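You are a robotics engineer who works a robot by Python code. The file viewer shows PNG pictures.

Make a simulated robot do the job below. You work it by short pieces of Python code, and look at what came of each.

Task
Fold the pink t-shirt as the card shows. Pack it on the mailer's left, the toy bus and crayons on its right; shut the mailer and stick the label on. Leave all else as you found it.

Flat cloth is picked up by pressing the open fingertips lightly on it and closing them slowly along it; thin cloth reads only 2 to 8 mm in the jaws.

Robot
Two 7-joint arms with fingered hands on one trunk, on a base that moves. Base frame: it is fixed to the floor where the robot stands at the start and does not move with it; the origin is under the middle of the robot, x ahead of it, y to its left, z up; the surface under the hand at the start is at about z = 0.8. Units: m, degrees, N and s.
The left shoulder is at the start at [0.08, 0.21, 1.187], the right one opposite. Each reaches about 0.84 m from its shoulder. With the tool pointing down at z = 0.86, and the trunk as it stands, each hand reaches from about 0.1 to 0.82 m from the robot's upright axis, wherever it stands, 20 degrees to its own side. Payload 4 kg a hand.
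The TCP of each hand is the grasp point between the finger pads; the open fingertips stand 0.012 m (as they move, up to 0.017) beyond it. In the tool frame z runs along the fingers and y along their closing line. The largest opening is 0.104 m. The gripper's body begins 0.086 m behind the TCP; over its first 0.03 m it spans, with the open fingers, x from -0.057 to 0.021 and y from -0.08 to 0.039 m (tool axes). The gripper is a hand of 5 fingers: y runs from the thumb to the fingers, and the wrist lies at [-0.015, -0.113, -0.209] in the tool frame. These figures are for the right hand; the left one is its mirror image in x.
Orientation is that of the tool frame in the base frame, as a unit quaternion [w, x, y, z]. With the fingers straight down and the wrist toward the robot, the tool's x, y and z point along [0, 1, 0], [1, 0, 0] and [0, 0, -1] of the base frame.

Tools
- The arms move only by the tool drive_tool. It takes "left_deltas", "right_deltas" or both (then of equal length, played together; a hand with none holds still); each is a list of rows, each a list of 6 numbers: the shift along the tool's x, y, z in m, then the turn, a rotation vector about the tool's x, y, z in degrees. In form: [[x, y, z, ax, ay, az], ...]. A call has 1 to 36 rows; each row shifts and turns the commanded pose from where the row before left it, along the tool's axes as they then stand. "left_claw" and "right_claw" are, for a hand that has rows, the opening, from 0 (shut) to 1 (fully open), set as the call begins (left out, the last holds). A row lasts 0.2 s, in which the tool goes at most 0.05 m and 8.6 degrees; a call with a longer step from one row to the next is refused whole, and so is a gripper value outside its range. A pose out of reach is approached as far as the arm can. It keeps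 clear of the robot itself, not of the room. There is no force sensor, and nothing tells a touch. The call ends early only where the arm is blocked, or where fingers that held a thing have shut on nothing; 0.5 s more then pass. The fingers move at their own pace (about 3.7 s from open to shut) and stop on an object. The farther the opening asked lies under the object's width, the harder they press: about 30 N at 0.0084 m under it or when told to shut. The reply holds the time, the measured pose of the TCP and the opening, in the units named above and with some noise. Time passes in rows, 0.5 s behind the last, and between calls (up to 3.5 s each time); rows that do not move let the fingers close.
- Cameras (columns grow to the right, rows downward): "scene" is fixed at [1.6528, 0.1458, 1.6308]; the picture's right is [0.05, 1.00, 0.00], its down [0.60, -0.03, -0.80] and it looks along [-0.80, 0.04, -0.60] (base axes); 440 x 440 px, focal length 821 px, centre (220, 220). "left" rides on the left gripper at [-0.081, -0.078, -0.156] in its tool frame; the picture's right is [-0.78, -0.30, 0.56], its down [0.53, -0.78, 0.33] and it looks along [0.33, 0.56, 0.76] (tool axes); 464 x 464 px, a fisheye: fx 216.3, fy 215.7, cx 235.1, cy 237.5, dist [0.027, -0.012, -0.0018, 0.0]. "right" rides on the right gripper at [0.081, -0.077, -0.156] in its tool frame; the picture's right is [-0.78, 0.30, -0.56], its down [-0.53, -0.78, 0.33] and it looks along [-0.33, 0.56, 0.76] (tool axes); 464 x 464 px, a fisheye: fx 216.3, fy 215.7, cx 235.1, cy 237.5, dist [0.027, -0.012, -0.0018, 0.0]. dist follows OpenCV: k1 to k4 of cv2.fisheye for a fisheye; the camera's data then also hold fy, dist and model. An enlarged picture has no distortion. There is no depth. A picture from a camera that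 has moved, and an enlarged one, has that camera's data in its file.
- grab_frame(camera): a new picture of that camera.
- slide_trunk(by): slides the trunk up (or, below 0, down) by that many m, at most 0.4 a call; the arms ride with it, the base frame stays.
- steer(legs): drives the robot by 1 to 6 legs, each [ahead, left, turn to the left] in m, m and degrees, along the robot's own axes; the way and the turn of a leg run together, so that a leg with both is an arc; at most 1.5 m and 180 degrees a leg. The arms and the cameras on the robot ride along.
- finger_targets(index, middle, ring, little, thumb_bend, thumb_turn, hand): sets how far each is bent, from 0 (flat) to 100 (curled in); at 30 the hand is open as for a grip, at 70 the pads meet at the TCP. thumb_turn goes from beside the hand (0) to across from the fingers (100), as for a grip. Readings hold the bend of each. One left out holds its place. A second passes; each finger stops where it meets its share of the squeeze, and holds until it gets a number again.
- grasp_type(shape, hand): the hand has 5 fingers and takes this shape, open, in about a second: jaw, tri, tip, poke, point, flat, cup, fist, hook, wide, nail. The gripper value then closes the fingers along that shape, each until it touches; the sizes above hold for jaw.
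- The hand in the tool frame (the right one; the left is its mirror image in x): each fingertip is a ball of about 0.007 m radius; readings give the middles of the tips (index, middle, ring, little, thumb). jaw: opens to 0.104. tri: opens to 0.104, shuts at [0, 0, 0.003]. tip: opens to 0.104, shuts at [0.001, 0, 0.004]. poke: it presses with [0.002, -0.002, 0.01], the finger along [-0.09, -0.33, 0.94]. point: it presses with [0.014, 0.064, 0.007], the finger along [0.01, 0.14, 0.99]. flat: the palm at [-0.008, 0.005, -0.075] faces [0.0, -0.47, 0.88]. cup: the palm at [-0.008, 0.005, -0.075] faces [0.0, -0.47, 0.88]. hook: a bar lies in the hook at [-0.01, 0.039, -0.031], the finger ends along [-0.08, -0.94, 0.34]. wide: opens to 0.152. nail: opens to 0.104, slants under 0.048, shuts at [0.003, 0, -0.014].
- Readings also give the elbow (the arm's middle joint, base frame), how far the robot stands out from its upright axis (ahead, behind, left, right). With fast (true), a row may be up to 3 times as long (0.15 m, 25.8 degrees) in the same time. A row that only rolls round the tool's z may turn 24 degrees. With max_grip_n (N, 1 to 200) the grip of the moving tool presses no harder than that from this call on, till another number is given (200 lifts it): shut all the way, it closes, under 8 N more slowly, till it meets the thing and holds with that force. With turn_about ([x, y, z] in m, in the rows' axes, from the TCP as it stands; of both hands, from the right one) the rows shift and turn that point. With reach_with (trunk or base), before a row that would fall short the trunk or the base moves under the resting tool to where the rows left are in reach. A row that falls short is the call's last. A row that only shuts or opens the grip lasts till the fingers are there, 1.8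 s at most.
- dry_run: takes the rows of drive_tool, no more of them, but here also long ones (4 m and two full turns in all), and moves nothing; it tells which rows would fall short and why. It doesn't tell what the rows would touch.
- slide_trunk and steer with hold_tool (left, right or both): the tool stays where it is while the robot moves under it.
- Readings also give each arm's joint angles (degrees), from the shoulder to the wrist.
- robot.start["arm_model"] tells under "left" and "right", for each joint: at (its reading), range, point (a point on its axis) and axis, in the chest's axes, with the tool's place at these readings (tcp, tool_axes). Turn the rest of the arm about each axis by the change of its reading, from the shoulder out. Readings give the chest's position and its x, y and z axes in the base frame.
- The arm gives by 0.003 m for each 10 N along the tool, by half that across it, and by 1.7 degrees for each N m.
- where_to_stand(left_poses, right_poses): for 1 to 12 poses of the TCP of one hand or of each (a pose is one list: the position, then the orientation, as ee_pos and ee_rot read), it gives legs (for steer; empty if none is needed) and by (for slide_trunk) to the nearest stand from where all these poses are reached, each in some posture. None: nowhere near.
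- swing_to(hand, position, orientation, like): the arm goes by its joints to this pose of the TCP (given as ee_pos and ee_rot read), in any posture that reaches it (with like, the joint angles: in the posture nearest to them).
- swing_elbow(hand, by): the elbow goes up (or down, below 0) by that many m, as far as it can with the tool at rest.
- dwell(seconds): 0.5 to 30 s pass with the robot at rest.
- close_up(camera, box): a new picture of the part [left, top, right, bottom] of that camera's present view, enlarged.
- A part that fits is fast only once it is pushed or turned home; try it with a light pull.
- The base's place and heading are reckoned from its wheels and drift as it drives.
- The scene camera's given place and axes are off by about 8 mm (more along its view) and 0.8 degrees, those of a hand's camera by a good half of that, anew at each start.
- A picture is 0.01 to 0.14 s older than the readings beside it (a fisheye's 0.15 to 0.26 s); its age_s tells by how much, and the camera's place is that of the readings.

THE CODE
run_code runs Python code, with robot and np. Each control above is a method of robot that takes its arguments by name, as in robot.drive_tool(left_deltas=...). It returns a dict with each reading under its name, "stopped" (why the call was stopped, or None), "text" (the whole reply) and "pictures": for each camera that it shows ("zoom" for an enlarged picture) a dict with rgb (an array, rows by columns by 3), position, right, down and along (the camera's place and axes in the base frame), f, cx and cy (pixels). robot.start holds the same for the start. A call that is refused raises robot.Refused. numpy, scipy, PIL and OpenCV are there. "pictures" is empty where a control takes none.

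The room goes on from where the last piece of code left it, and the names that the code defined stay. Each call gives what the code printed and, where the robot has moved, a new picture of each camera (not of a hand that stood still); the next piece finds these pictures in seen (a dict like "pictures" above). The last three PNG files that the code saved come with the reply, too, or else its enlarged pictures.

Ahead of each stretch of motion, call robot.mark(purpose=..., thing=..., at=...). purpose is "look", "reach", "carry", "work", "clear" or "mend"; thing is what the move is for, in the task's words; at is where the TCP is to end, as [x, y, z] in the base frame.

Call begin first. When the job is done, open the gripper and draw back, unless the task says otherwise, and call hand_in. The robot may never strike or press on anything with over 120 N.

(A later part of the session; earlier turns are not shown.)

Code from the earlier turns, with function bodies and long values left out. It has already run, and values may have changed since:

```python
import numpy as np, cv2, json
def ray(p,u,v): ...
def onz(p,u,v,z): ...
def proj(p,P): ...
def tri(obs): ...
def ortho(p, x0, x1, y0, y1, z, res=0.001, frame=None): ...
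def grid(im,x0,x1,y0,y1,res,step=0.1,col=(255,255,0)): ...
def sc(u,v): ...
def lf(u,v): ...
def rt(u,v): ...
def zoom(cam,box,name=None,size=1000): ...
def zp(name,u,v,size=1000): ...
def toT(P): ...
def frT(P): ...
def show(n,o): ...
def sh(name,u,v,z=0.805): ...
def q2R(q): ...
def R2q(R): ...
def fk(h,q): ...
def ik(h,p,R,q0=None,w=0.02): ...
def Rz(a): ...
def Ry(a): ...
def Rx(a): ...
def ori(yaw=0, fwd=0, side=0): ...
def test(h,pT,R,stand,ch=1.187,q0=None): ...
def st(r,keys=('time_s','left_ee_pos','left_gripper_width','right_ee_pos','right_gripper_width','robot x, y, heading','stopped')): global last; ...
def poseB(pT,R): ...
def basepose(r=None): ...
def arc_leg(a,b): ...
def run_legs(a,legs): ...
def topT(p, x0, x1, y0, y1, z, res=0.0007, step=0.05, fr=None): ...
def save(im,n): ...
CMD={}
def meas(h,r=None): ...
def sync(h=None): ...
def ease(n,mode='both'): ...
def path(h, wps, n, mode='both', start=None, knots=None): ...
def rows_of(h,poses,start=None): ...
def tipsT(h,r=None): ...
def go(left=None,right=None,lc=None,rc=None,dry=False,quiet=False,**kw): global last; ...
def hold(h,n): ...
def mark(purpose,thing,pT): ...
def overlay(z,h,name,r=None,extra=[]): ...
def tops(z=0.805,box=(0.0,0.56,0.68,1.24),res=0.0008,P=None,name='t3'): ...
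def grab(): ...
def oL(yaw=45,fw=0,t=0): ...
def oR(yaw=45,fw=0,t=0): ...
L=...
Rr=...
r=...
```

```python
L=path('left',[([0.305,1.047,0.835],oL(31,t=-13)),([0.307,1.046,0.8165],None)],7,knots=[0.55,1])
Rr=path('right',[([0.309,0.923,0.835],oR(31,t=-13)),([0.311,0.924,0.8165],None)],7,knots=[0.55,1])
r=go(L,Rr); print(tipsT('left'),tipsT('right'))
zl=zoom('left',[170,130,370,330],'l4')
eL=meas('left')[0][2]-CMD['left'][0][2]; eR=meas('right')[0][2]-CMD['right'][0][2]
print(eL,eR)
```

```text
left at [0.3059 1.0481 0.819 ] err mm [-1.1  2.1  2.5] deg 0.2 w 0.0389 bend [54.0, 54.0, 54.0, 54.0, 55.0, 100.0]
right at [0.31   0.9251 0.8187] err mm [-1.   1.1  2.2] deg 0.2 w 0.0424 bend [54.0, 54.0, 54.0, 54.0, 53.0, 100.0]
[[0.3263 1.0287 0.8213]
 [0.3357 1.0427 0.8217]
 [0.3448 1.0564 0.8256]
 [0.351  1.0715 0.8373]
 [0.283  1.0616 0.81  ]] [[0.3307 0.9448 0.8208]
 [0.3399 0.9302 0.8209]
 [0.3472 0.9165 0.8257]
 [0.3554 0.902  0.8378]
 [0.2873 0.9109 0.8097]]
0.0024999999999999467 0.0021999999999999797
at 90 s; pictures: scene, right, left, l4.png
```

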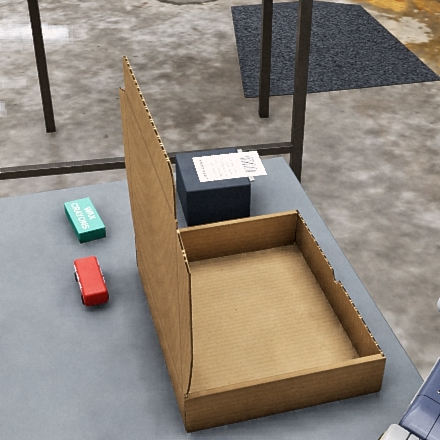

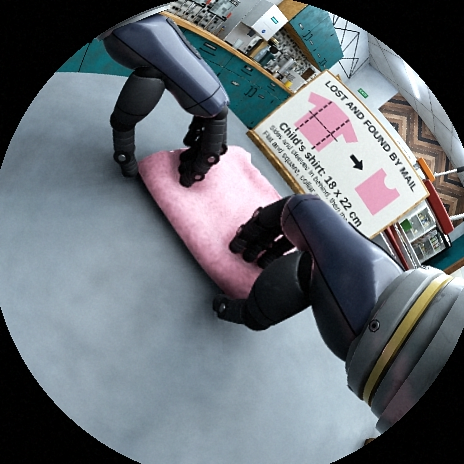

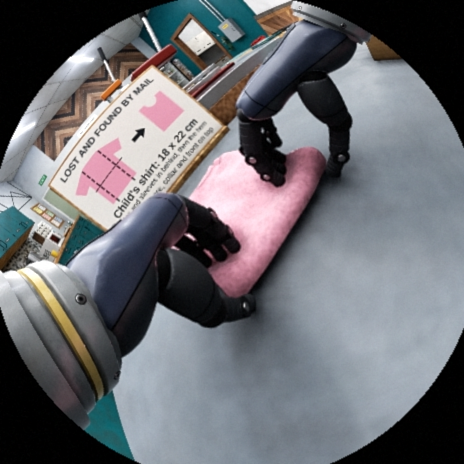

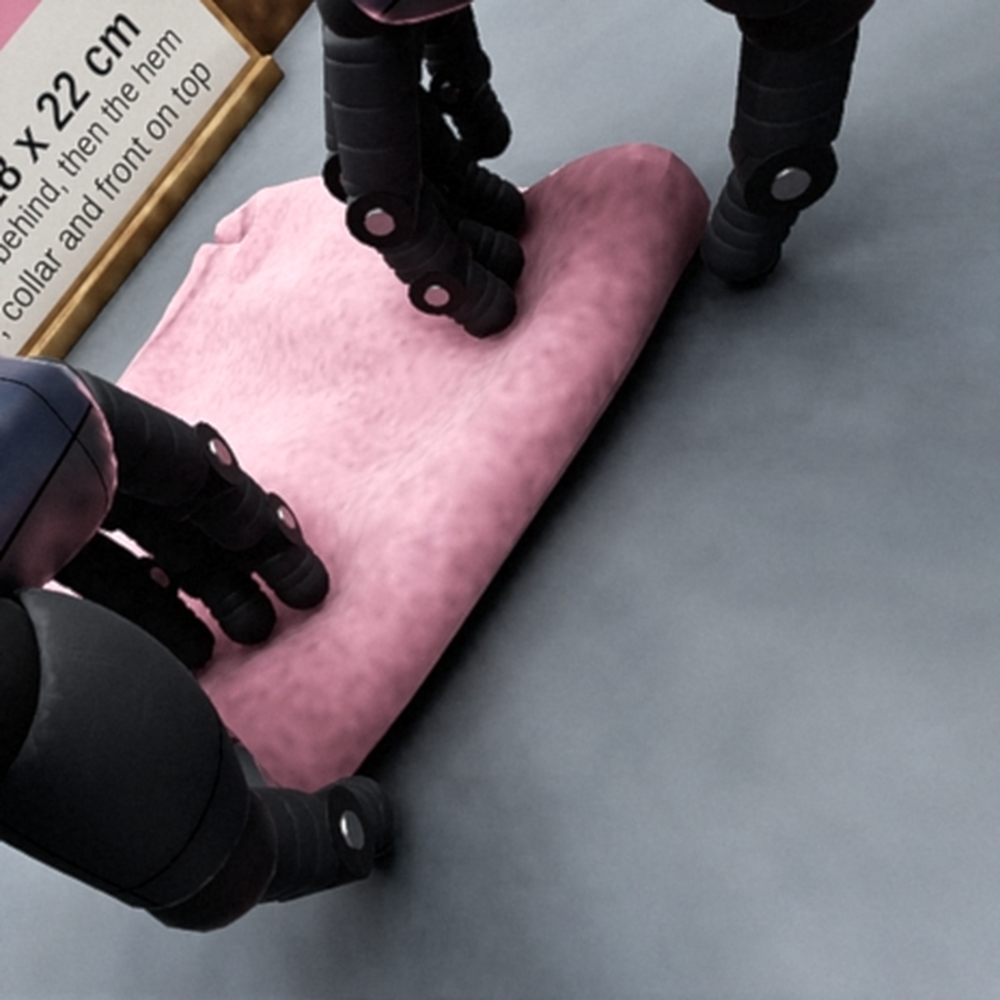

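```python
mark('carry','pink t-shirt',[0.275,0.41,0.84])
L=path('left',[([0.319,1.043,0.817],oL(31,t=-24))],6,'lin'); L+=[L[-1]]*2
Rr=path('right',[([0.323,0.927,0.817],oR(31,t=-24))],6,'lin'); Rr+=[Rr[-1]]*2
L+=path('left',[([0.324,1.044,0.845],oL(31,t=-22)),([0.345,1.045,0.905],oL(31,t=-14))],7,start=L[-1])
Rr+=path('right',[([0.327,0.926,0.845],oR(31,t=-22)),([0.346,0.925,0.905],oR(31,t=-14))],7,start=Rr[-1])
r=go(L,Rr,dry=True)
if 'every row is in reach' in r['text']:
    r=go(L,Rr,lc=0,rc=0)
    zl=zoom('left',[170,110,390,330],'l3'); zr=zoom('right',[90,110,310,330],'r3')
```

```text
left rows 15 max step 0.018 2.3
right rows 15 max step 0.018 2.3
every row is in reach
left fingertips at the last pose, as now bent (base frame): [[1.414, 0.197, 0.908], [1.43, 0.191, 0.908], [1.445, 0.186, 0.912], [1.461, 0.183, 0.924], [1.438, 0.248, 0.896]]
right fingertips at the last pose, as now bent (base frame): [[1.334, 0.179, 0.909], [1.322, 0.168, 0.909], [1.31, 0.158, 0.912], [1.297, 0.147, 0.925], [1.293, 0.215, 0.896]]
left at [0.3446 1.0466 0.9046] err mm [-0.4  1.6 -0.4] deg 0.3 w 0.0 bend [67.0, 70.0, 72.0, 72.0, 68.0, 100.0]
right at [0.3449 0.927  0.906 ] err mm [-1.1  2.   1. ] deg 0.2 w 0.0 bend [67.0, 70.0, 71.0, 72.0, 68.0, 100.0]
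at 94 s; pictures: scene, right, left, l3.png, r3.png
```

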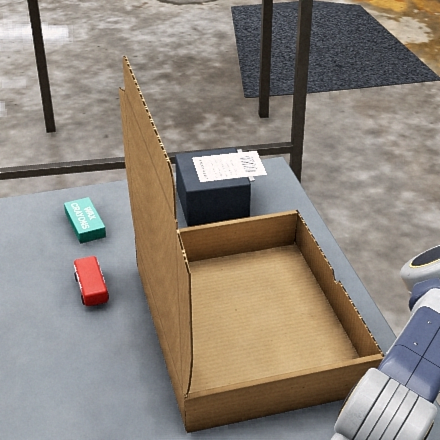

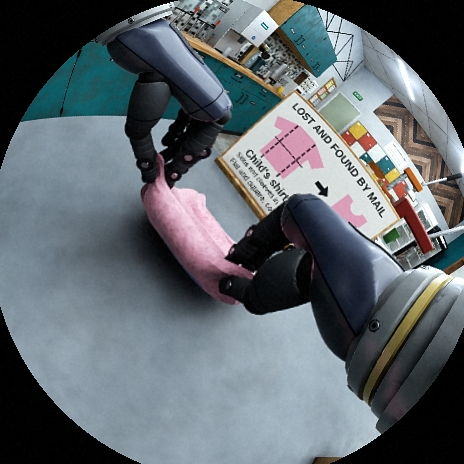

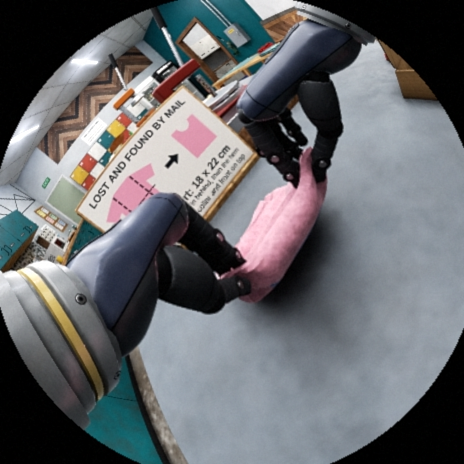

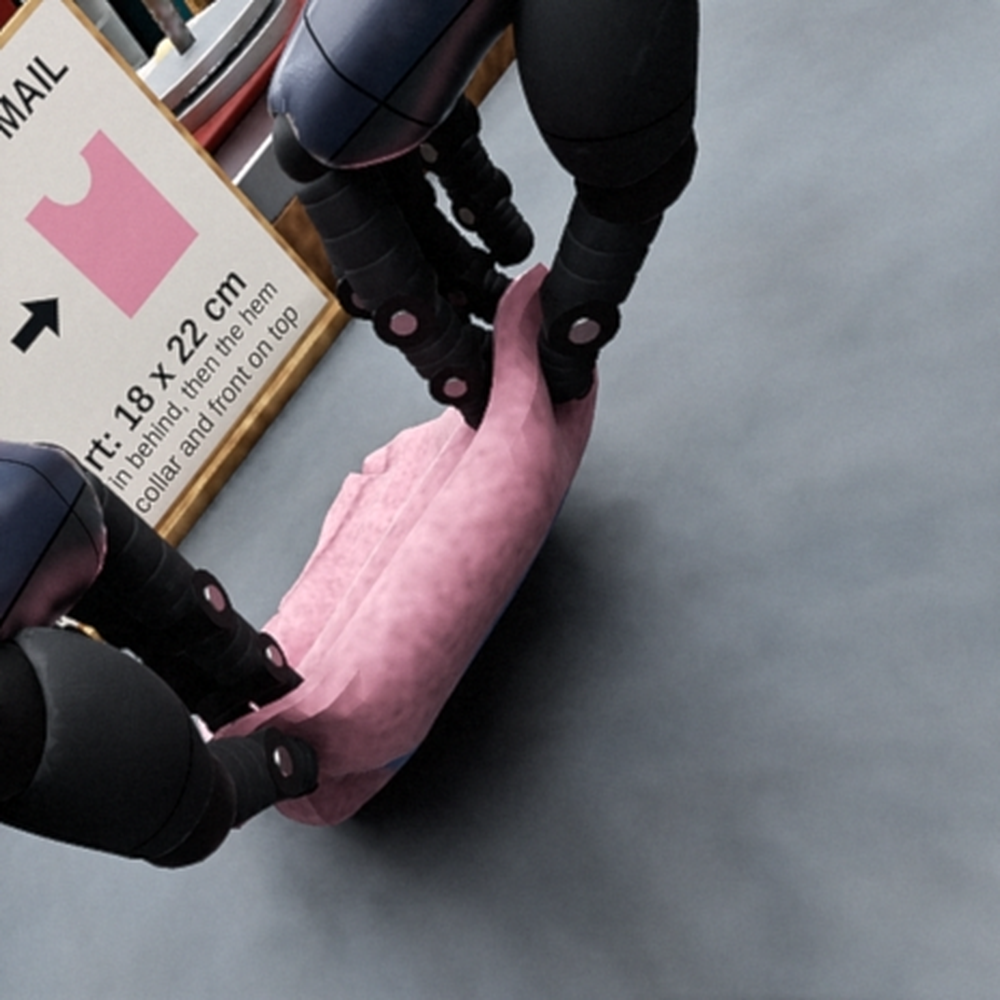

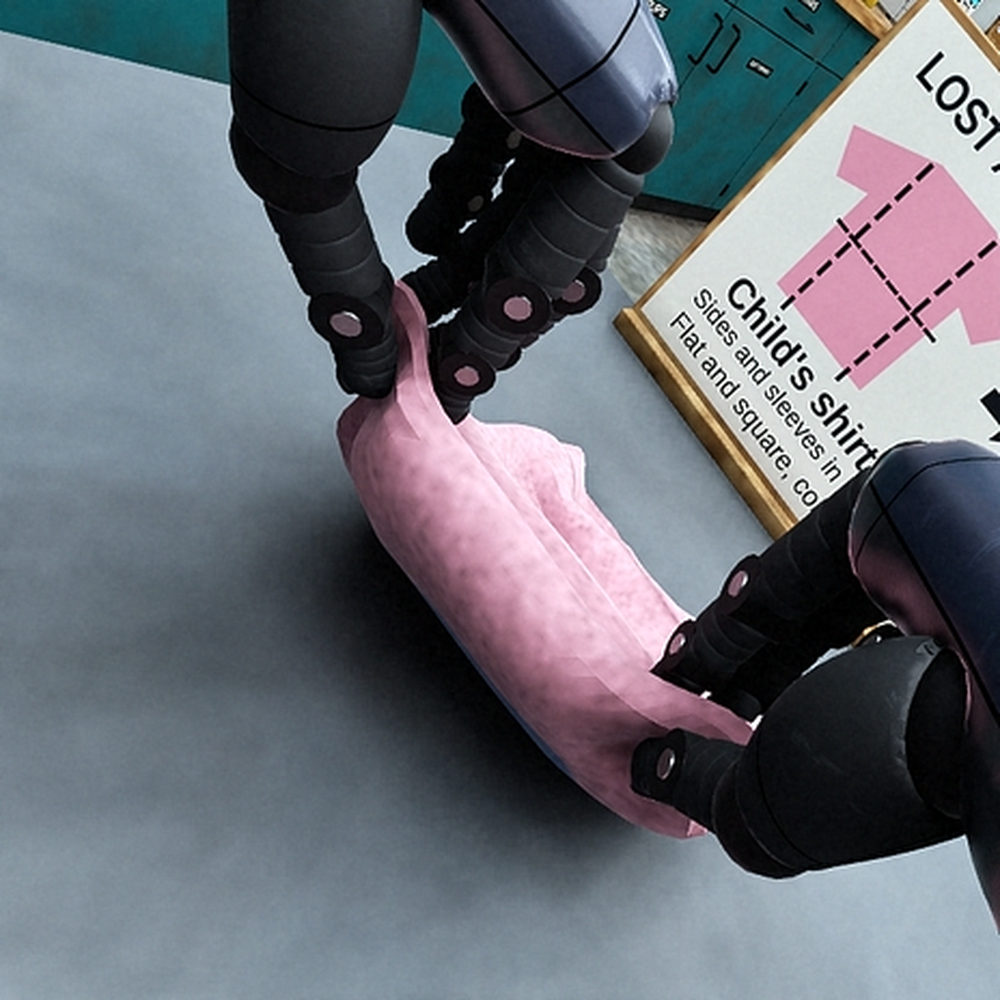

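```python
L=path('left',[([0.385,1.045,0.985],oL(31,t=-12)),([0.36,1.044,1.06],oL(31,t=-12)),([0.27,1.042,1.085],oL(31,t=-14)),([0.175,1.042,1.085],oL(31,t=-16))],24)
Rr=path('right',[([0.385,0.925,0.985],oR(31,t=-12)),([0.36,0.924,1.06],oR(31,t=-12)),([0.27,0.922,1.085],oR(31,t=-14)),([0.175,0.922,1.085],oR(31,t=-16))],24)
r=go(L,Rr,dry=True)
if 'every row is in reach' in r['text']:
    r=go(L,Rr); print(last['left_joint angles'],last['right_joint angles'],toT(last['left_elbow']),toT(last['right_elbow']),last['chest position'])
    zl=zoom('left',[170,110,390,330],'l3'); zr=zoom('right',[90,110,310,330],'r3')
```

```text
left rows 24 max step 0.019 0.4
right rows 24 max step 0.019 0.4
every row is in reach
left fingertips at the last pose, as now bent (base frame): [[1.383, 0.383, 1.081], [1.399, 0.379, 1.081], [1.417, 0.378, 1.085], [1.431, 0.375, 1.097], [1.393, 0.398, 1.078]]
right fingertips at the last pose, as now bent (base frame): [[1.282, 0.361, 1.083], [1.268, 0.349, 1.082], [1.253, 0.342, 1.085], [1.241, 0.335, 1.098], [1.266, 0.37, 1.08]]
left at [0.1746 1.0437 1.0852] err mm [-0.4  1.7  0.2] deg 0.3 w 0.0 bend [67.0, 70.0, 72.0, 72.0, 68.0, 100.0]
right at [0.1744 0.9233 1.0857] err mm [-0.6  1.3  0.7] deg 0.1 w 0.0 bend [67.0, 70.0, 71.0, 72.0, 68.0, 100.0]
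[20.5, 51.9, -36.8, 130.4, 39.5, -107.7, 24.1] [41.1, 73.1, -59.5, 131.1, 54.5, -88.6, 44.3] [0.0439 1.2839 0.99  ] [0.0483 0.5735 1.091 ] [1.2423, 0.7766, 1.188]
at 102 s; pictures: scene, right, left, l3.png, r3.png
```

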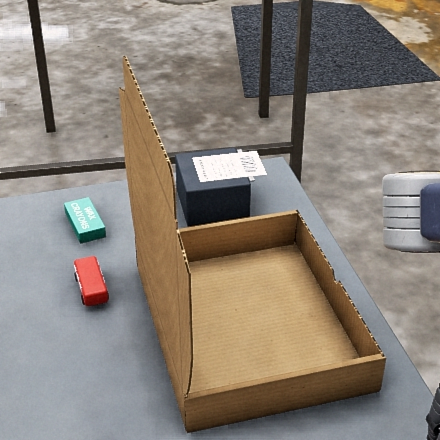

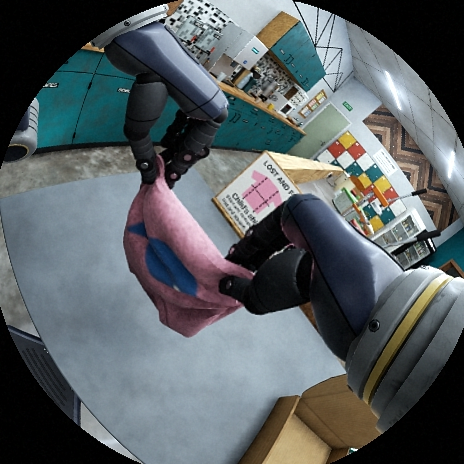

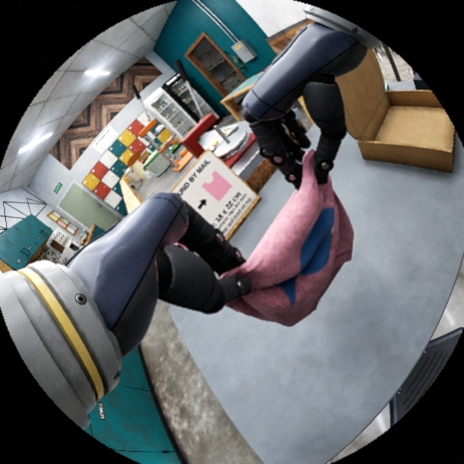

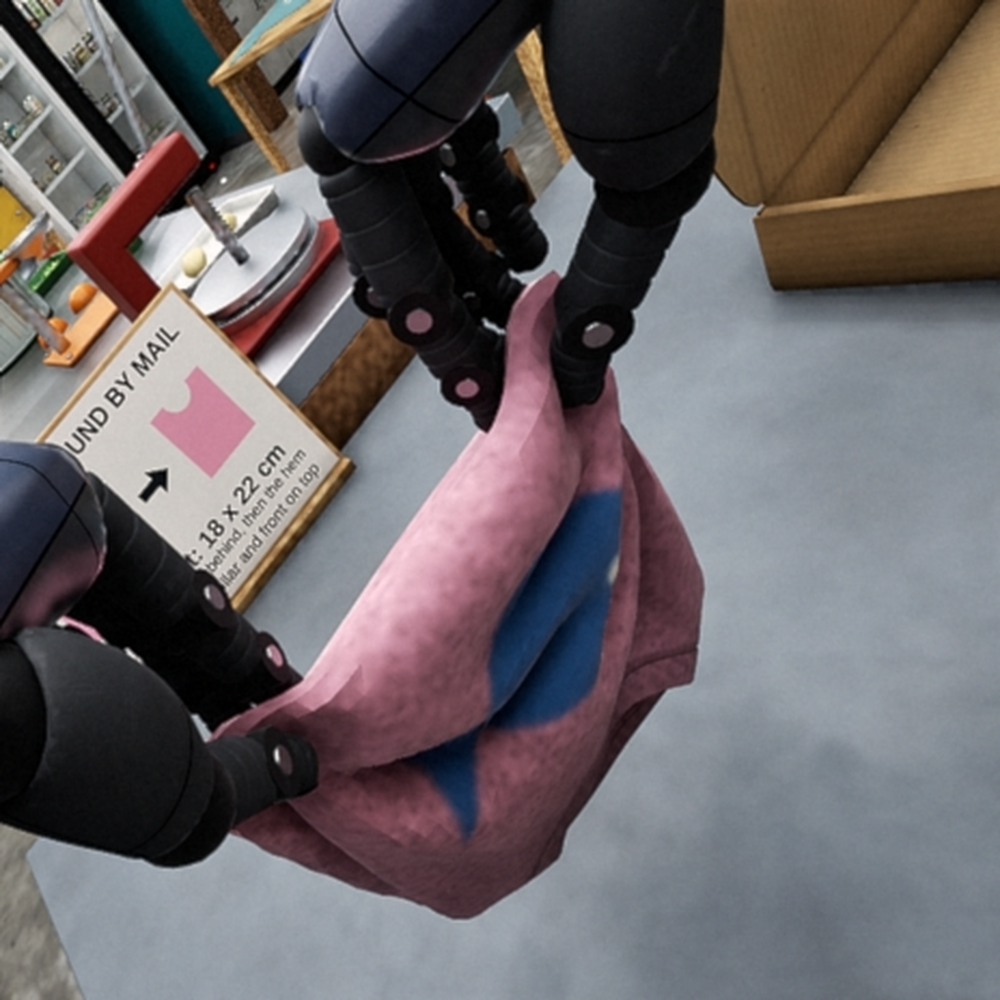

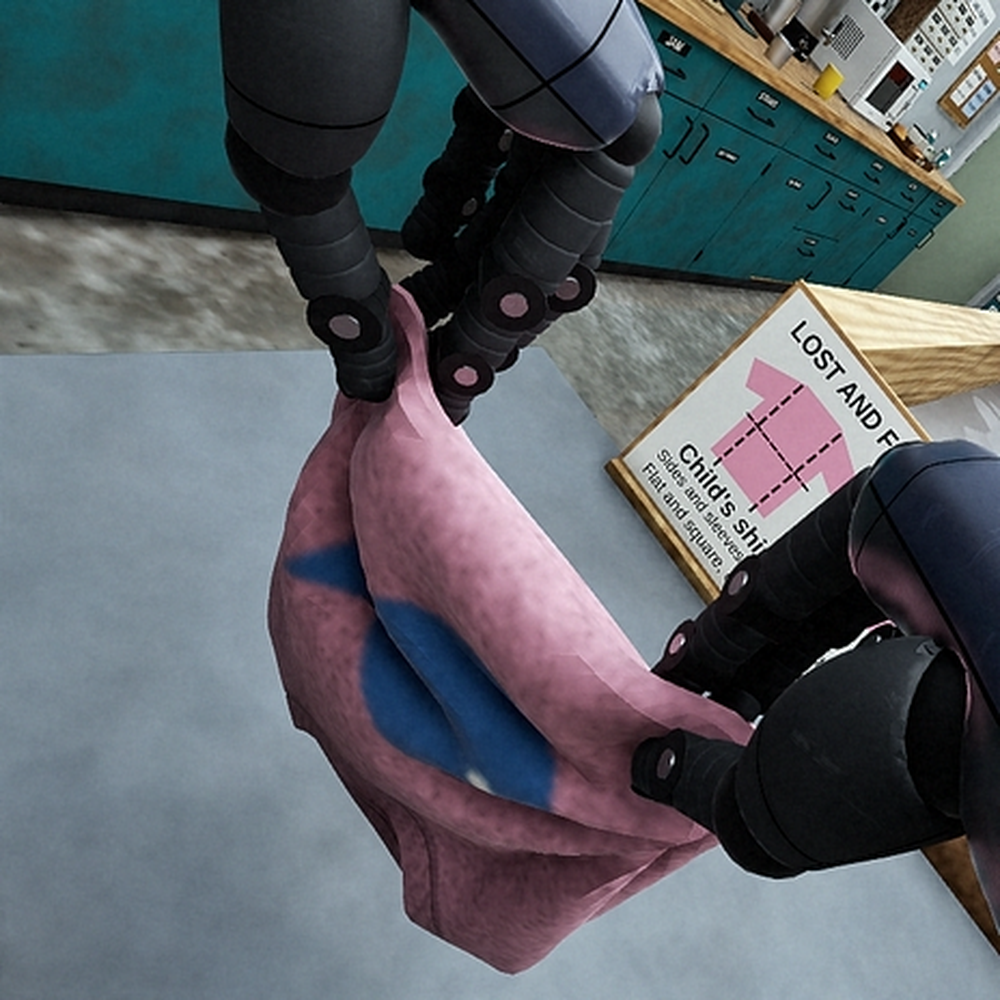

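```python
r=robot.steer(legs=[arc_leg(basepose(),[-0.385,0.465,0])]); st(r); sync(); print(basepose(),CMD['left'][0],CMD['right'][0])
zs=zoom('scene',[200,100,440,440],'s6')
```

```text
{'time_s': 105.1, 'left_ee_pos': [0.8554, 0.4177, 1.0848], 'left_gripper_width': 0.0, 'right_ee_pos': [0.7373, 0.395, 1.0855], 'right_gripper_width': 0.0, 'robot x, y, heading': [0.7137, 0.812, -78.1], 'stopped': None}
[-0.3816  0.4703 -0.1   ] [0.0336 0.5269 1.0848] [0.0312 0.4067 1.0855]
at 105 s; pictures: scene, right, left, s6.png
```

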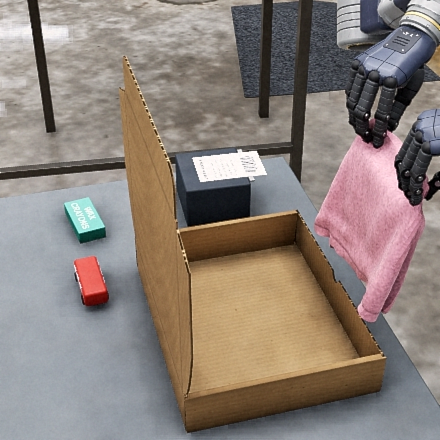

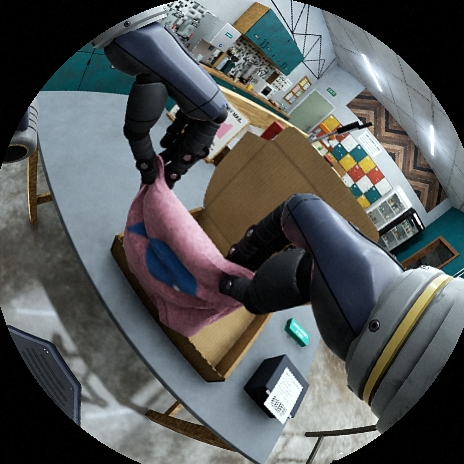

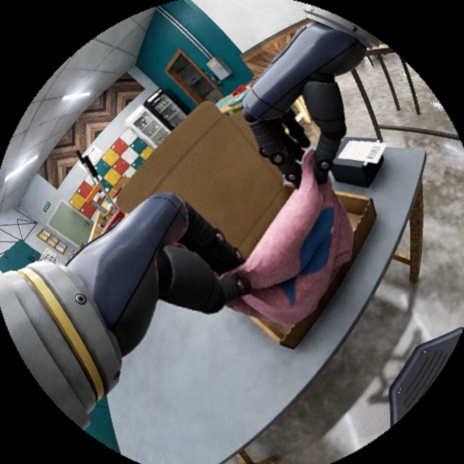

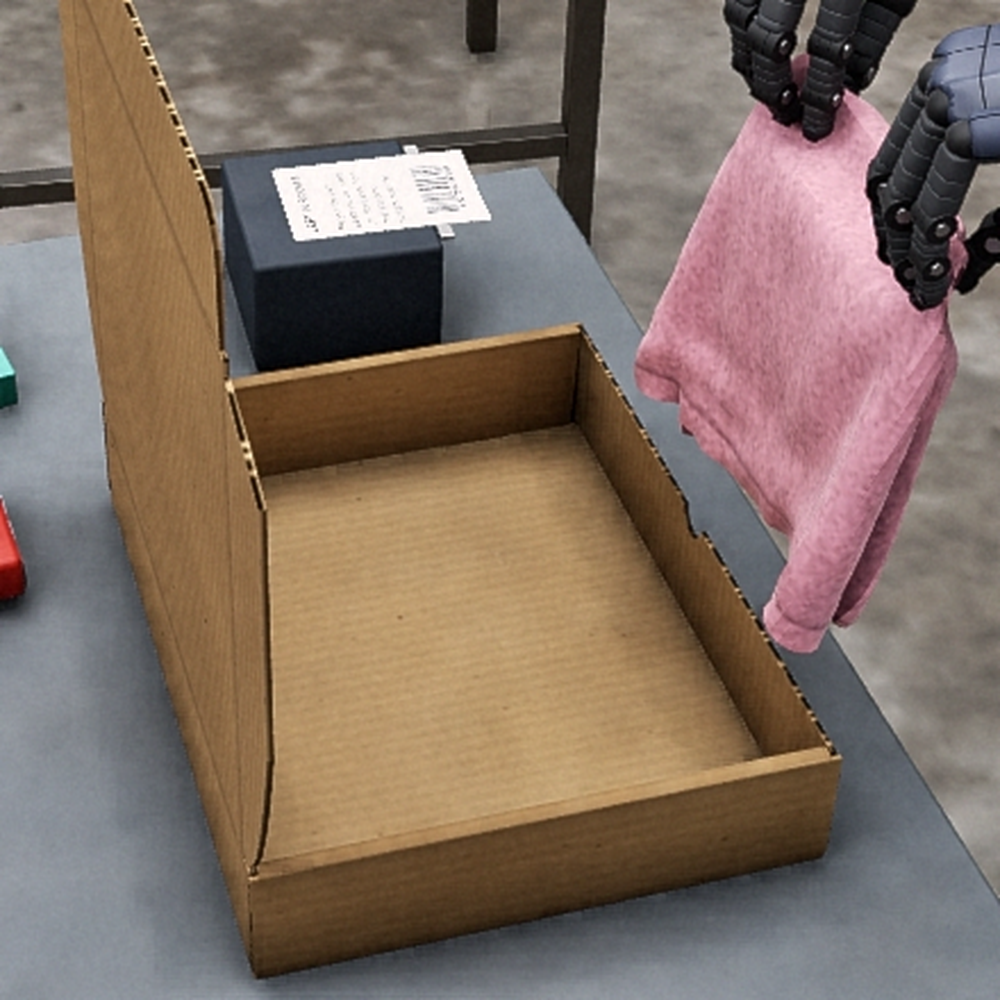

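```python
S6=dict(seen); R6=last
zoom('left',[240,130,420,360],'l6'); zoom('right',[95,200,325,440],'r6')
save(np.hstack([topT(S6[c],-0.02,0.45,0.0,0.68,0.864,0.0008) for c in ('left','right')]),'t3')
```

```text
at 106 s; pictures: l6.png, r6.png, t3.png
```

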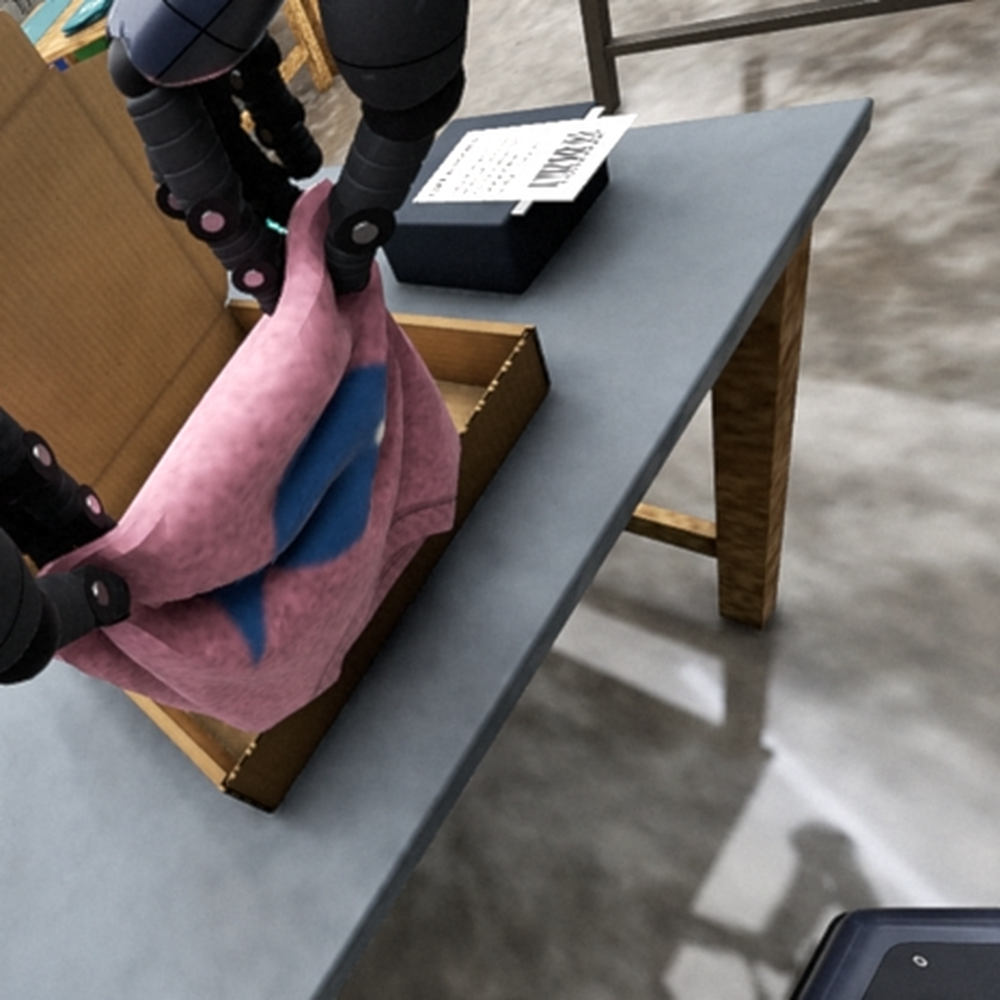

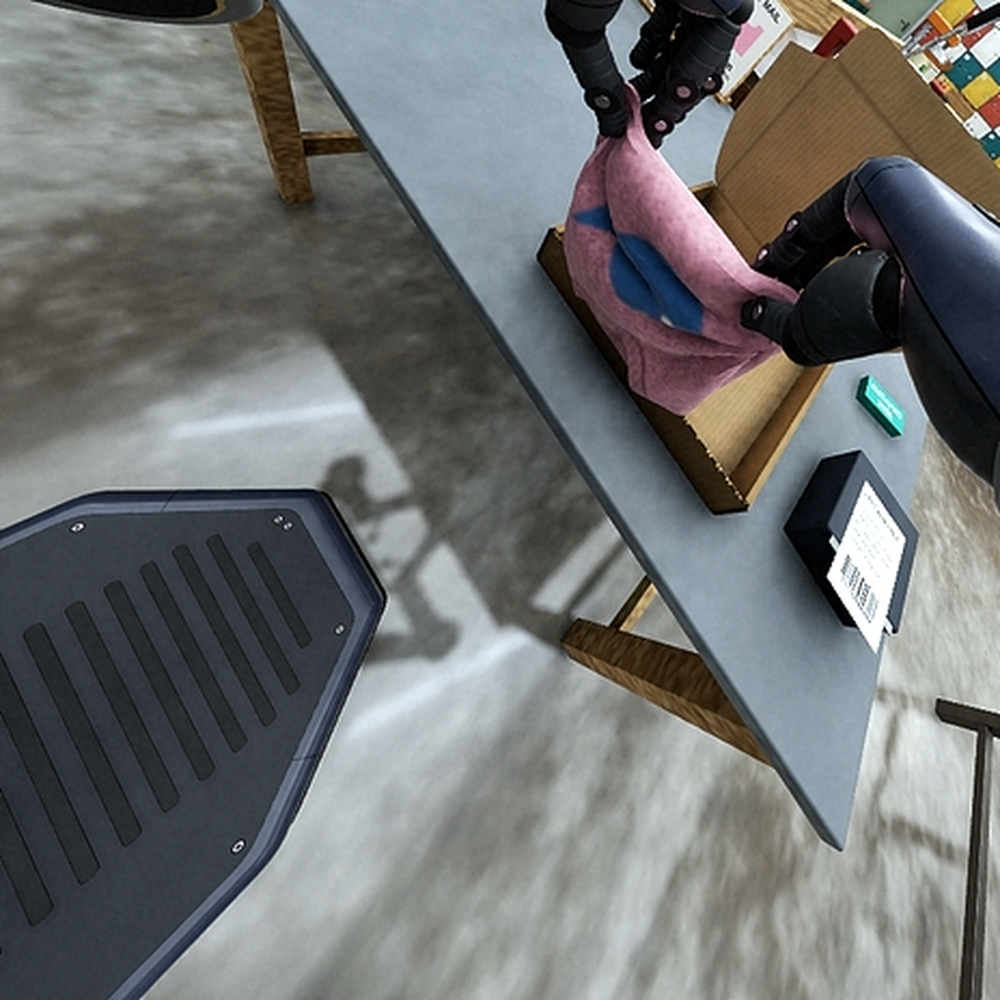

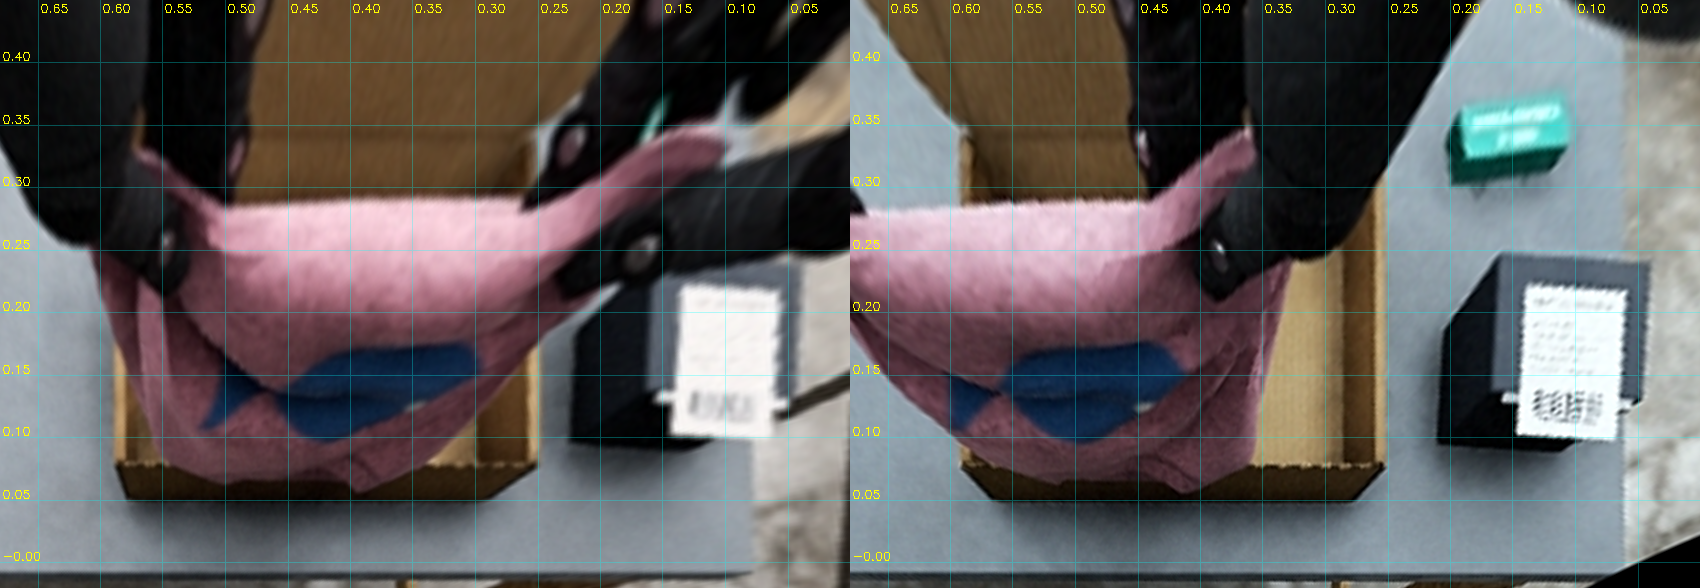

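```python
pts={}
pts['FRt']=show('front right top',[zp('l6',535,326),zp('r6',748,511)])
pts['FRb']=show('front right bot',[zp('l6',550,386),zp('r6',712,514)])
pts['FLt']=show('front left top',[zp('l6',221,792),zp('r6',552,228)])
pts['FLb']=show('front left bot',[zp('l6',273,812),zp('r6',536,258)])
pts['tab']=show('table corner',[zp('l6',871,98),zp('r6',842,851)])
pts['lFR']=show('label front right',[zp('l6',638,114),zp('r6',878,653)])
pts['lFL']=show('label front left',[zp('l6',573,202),zp('r6',826,577)])
pts['lBL']=show('label back left',[zp('l6',411,202),zp('r6',866,479)])
show('neck pt',[zp('l6',453,531),zp('r6',632,393)])
for n,(nm,u,v) in dict(FRb=('l6',550,386),FRb2=('r6',712,514),FLb=('l6',273,812),FLb2=('r6',536,258),tab=('l6',871,98),tab2=('r6',842,851)).items(): print(n,sh(nm,u,v,0.8005))
print('hingeR',sh('l6',229,305,0.864),'hingeL',sh('r6',717,183,0.864))
```

```text
front right top base [0.5948 0.3205 0.8669] T [0.0744 0.2518 0.8669] [0.0005 0.0005]
front right bot base [0.5994 0.3245 0.8129] T [0.0715 0.2572 0.8129] [0.0001 0.0001]
front left top base [0.9258 0.387  0.8643] T [0.0783 0.5894 0.8643] [0.0004 0.0004]
front left bot base [0.9207 0.3919 0.812 ] T [0.0724 0.5855 0.812 ] [0.0003 0.0003]
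table corner base [0.3186 0.3247 0.7874] T [ 0.0129 -0.0175  0.7874] [0. 0.]
label front right base [0.4195 0.2596 0.866 ] T [0.0976 0.0677 0.866 ] [0.0016 0.0016]
label front left base [0.5009 0.2762 0.8692] T [0.0983 0.1508 0.8692] [0.0008 0.0008]
label back left base [0.5203 0.1637 0.8738] T [0.2124 0.1463 0.8738] [0.0012 0.0012]
neck pt base [0.7386 0.3918 0.8986] T [0.0346 0.4073 0.8986] [0.0003 0.0003]
FRb [0.0772 0.249  0.8005]
FRb2 [0.077  0.2522 0.8005]
FLb [0.0772 0.5873 0.8005]
FLb2 [0.0781 0.5903 0.8005]
tab [ 0.0092 -0.0009  0.8005]
tab2 [ 0.0091 -0.004   0.8005]
hingeR [0.3347 0.2591 0.864 ] hingeL [0.3498 0.5841 0.864 ]
at 106 s; pictures: none, as the robot has not moved
```

```python
mark('carry','pink t-shirt',[0.282,0.405,0.838])
wp=[(0.008,1.045,-16),(0.012,1.003,-15),(0.07,0.985,-13),(0.14,0.955,-12)]
L=path('left',[([x,0.533,z],oL(31,t=t)) for x,z,t in wp],16)
Rr=path('right',[([x,0.405,z],oR(31,t=t)) for x,z,t in wp],16)
r=go(L,Rr,dry=True)
if 'every row is in reach' in r['text']:
    r=go(L,Rr)
    zs=zoom('scene',[160,150,440,440],'s6'); zr=zoom('right',[60,130,310,380],'r3')
```

```text
left rows 16 max step 0.019 0.5
right rows 16 max step 0.019 0.5
every row is in reach
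left fingertips at the last pose, as now bent (base frame): [[0.876, 0.311, 0.951], [0.893, 0.307, 0.951], [0.91, 0.306, 0.955], [0.924, 0.302, 0.967], [0.887, 0.326, 0.949]]
right fingertips at the last pose, as now bent (base frame): [[0.769, 0.287, 0.952], [0.755, 0.275, 0.952], [0.74, 0.268, 0.955], [0.728, 0.26, 0.968], [0.752, 0.296, 0.95]]
left at [0.1391 0.532  0.9551] err mm [-0.9 -1.   0.1] deg 0.4 w 0.0 bend [67.0, 70.0, 72.0, 72.0, 68.0, 100.0]
right at [0.1393 0.4073 0.9551] err mm [-0.7  2.3  0.1] deg 0.4 w 0.0 bend [67.0, 70.0, 71.0, 72.0, 68.0, 100.0]
at 110 s; pictures: scene, right, left, s6.png, r3.png
```

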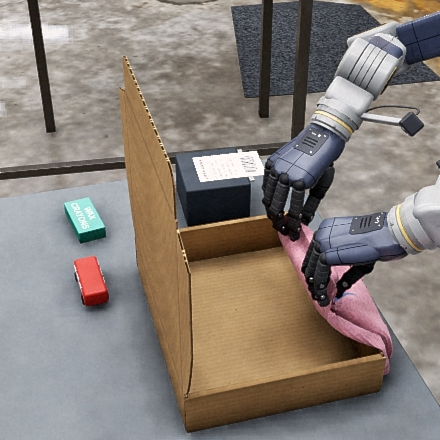

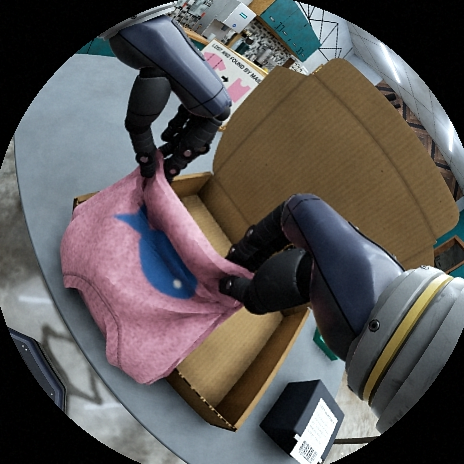

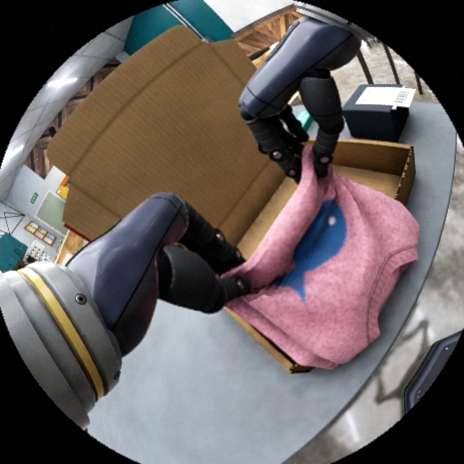

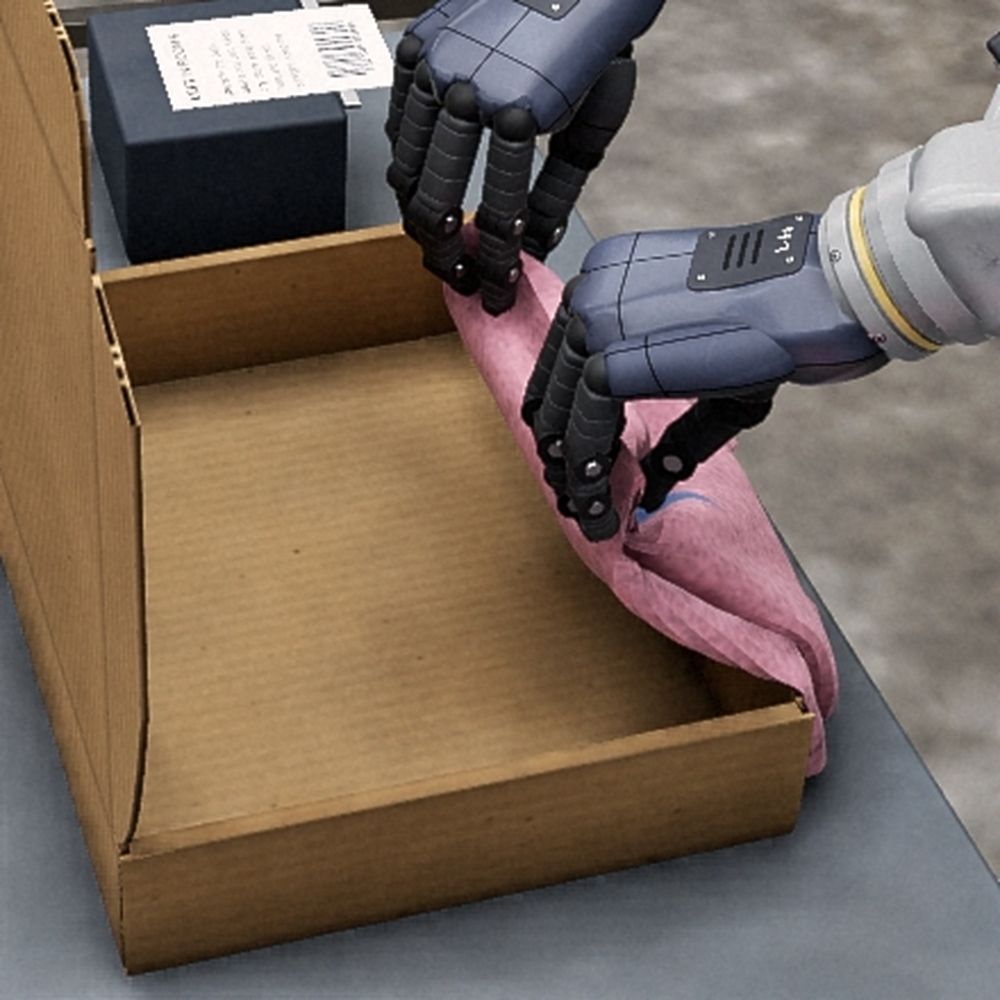

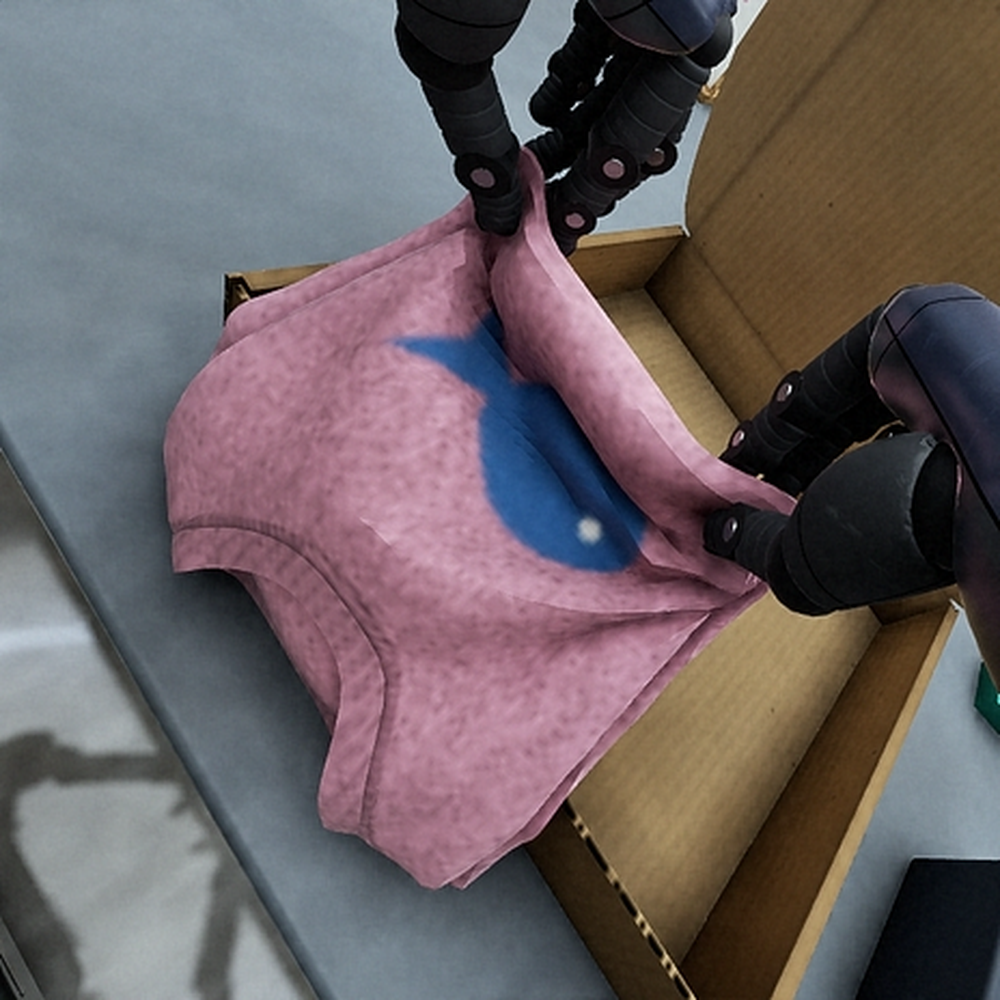

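```python
tops(0.868,(0.0,0.40,0.22,0.66),0.0006)
```

```text
at 110 s; pictures: t3.png
```

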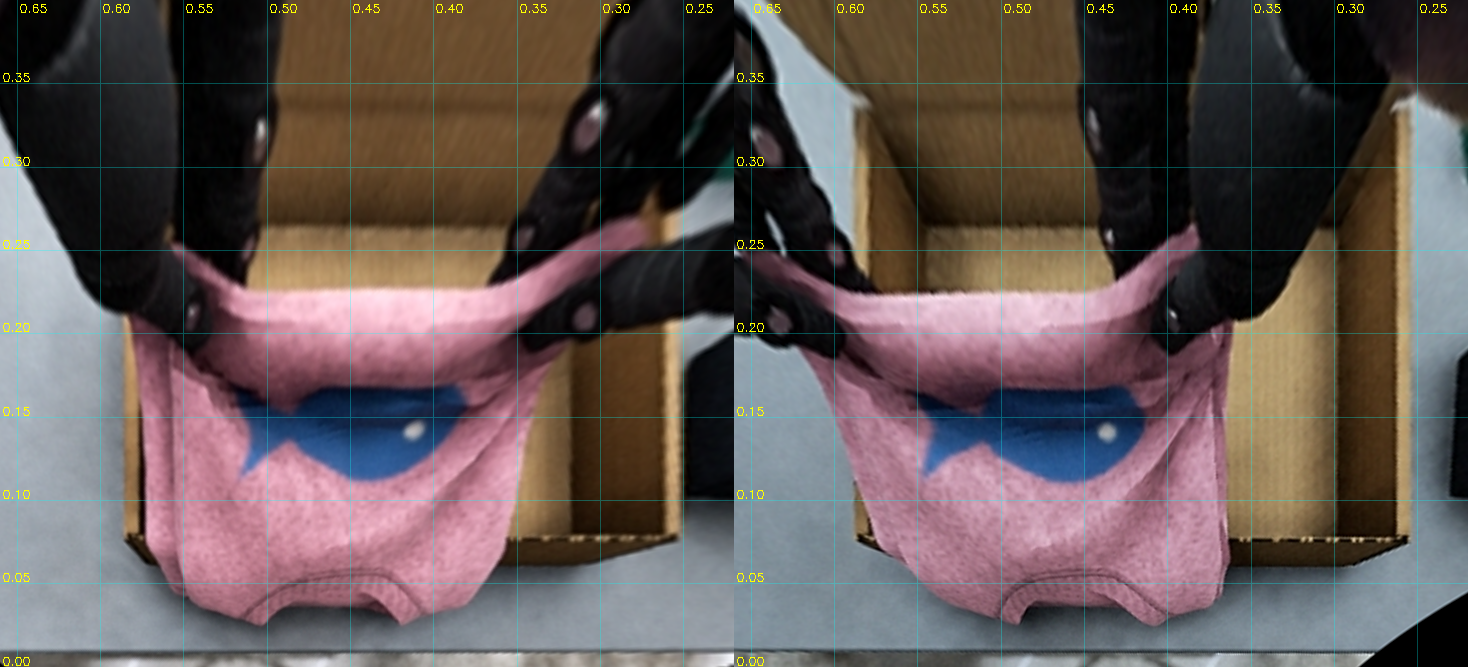

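```python
wp=[(0.195,0.907,-12),(0.245,0.866,-11),(0.282,0.840,-11)]
L=path('left',[([x,0.532,z],oL(31,t=t)) for x,z,t in wp],14)
Rr=path('right',[([x,0.409,z],oR(31,t=t)) for x,z,t in wp],14)
r=go(L,Rr)
zs=zoom('scene',[160,170,420,430],'s6'); zr=zoom('right',[20,130,310,420],'r3'); tops(0.82,(0.0,0.40,0.22,0.66),0.0006,P=grab())
```

```text
left at [0.2816 0.5311 0.84  ] err mm [-0.4 -0.9  0. ] deg 0.3 w 0.0 bend [67.0, 70.0, 72.0, 72.0, 68.0, 100.0]
right at [0.282  0.4108 0.84  ] err mm [-0.   1.8  0. ] deg 0.2 w 0.0 bend [67.0, 70.0, 71.0, 72.0, 68.0, 100.0]
at 114 s; pictures: scene, right, left, s6.png, r3.png, t3.png
```

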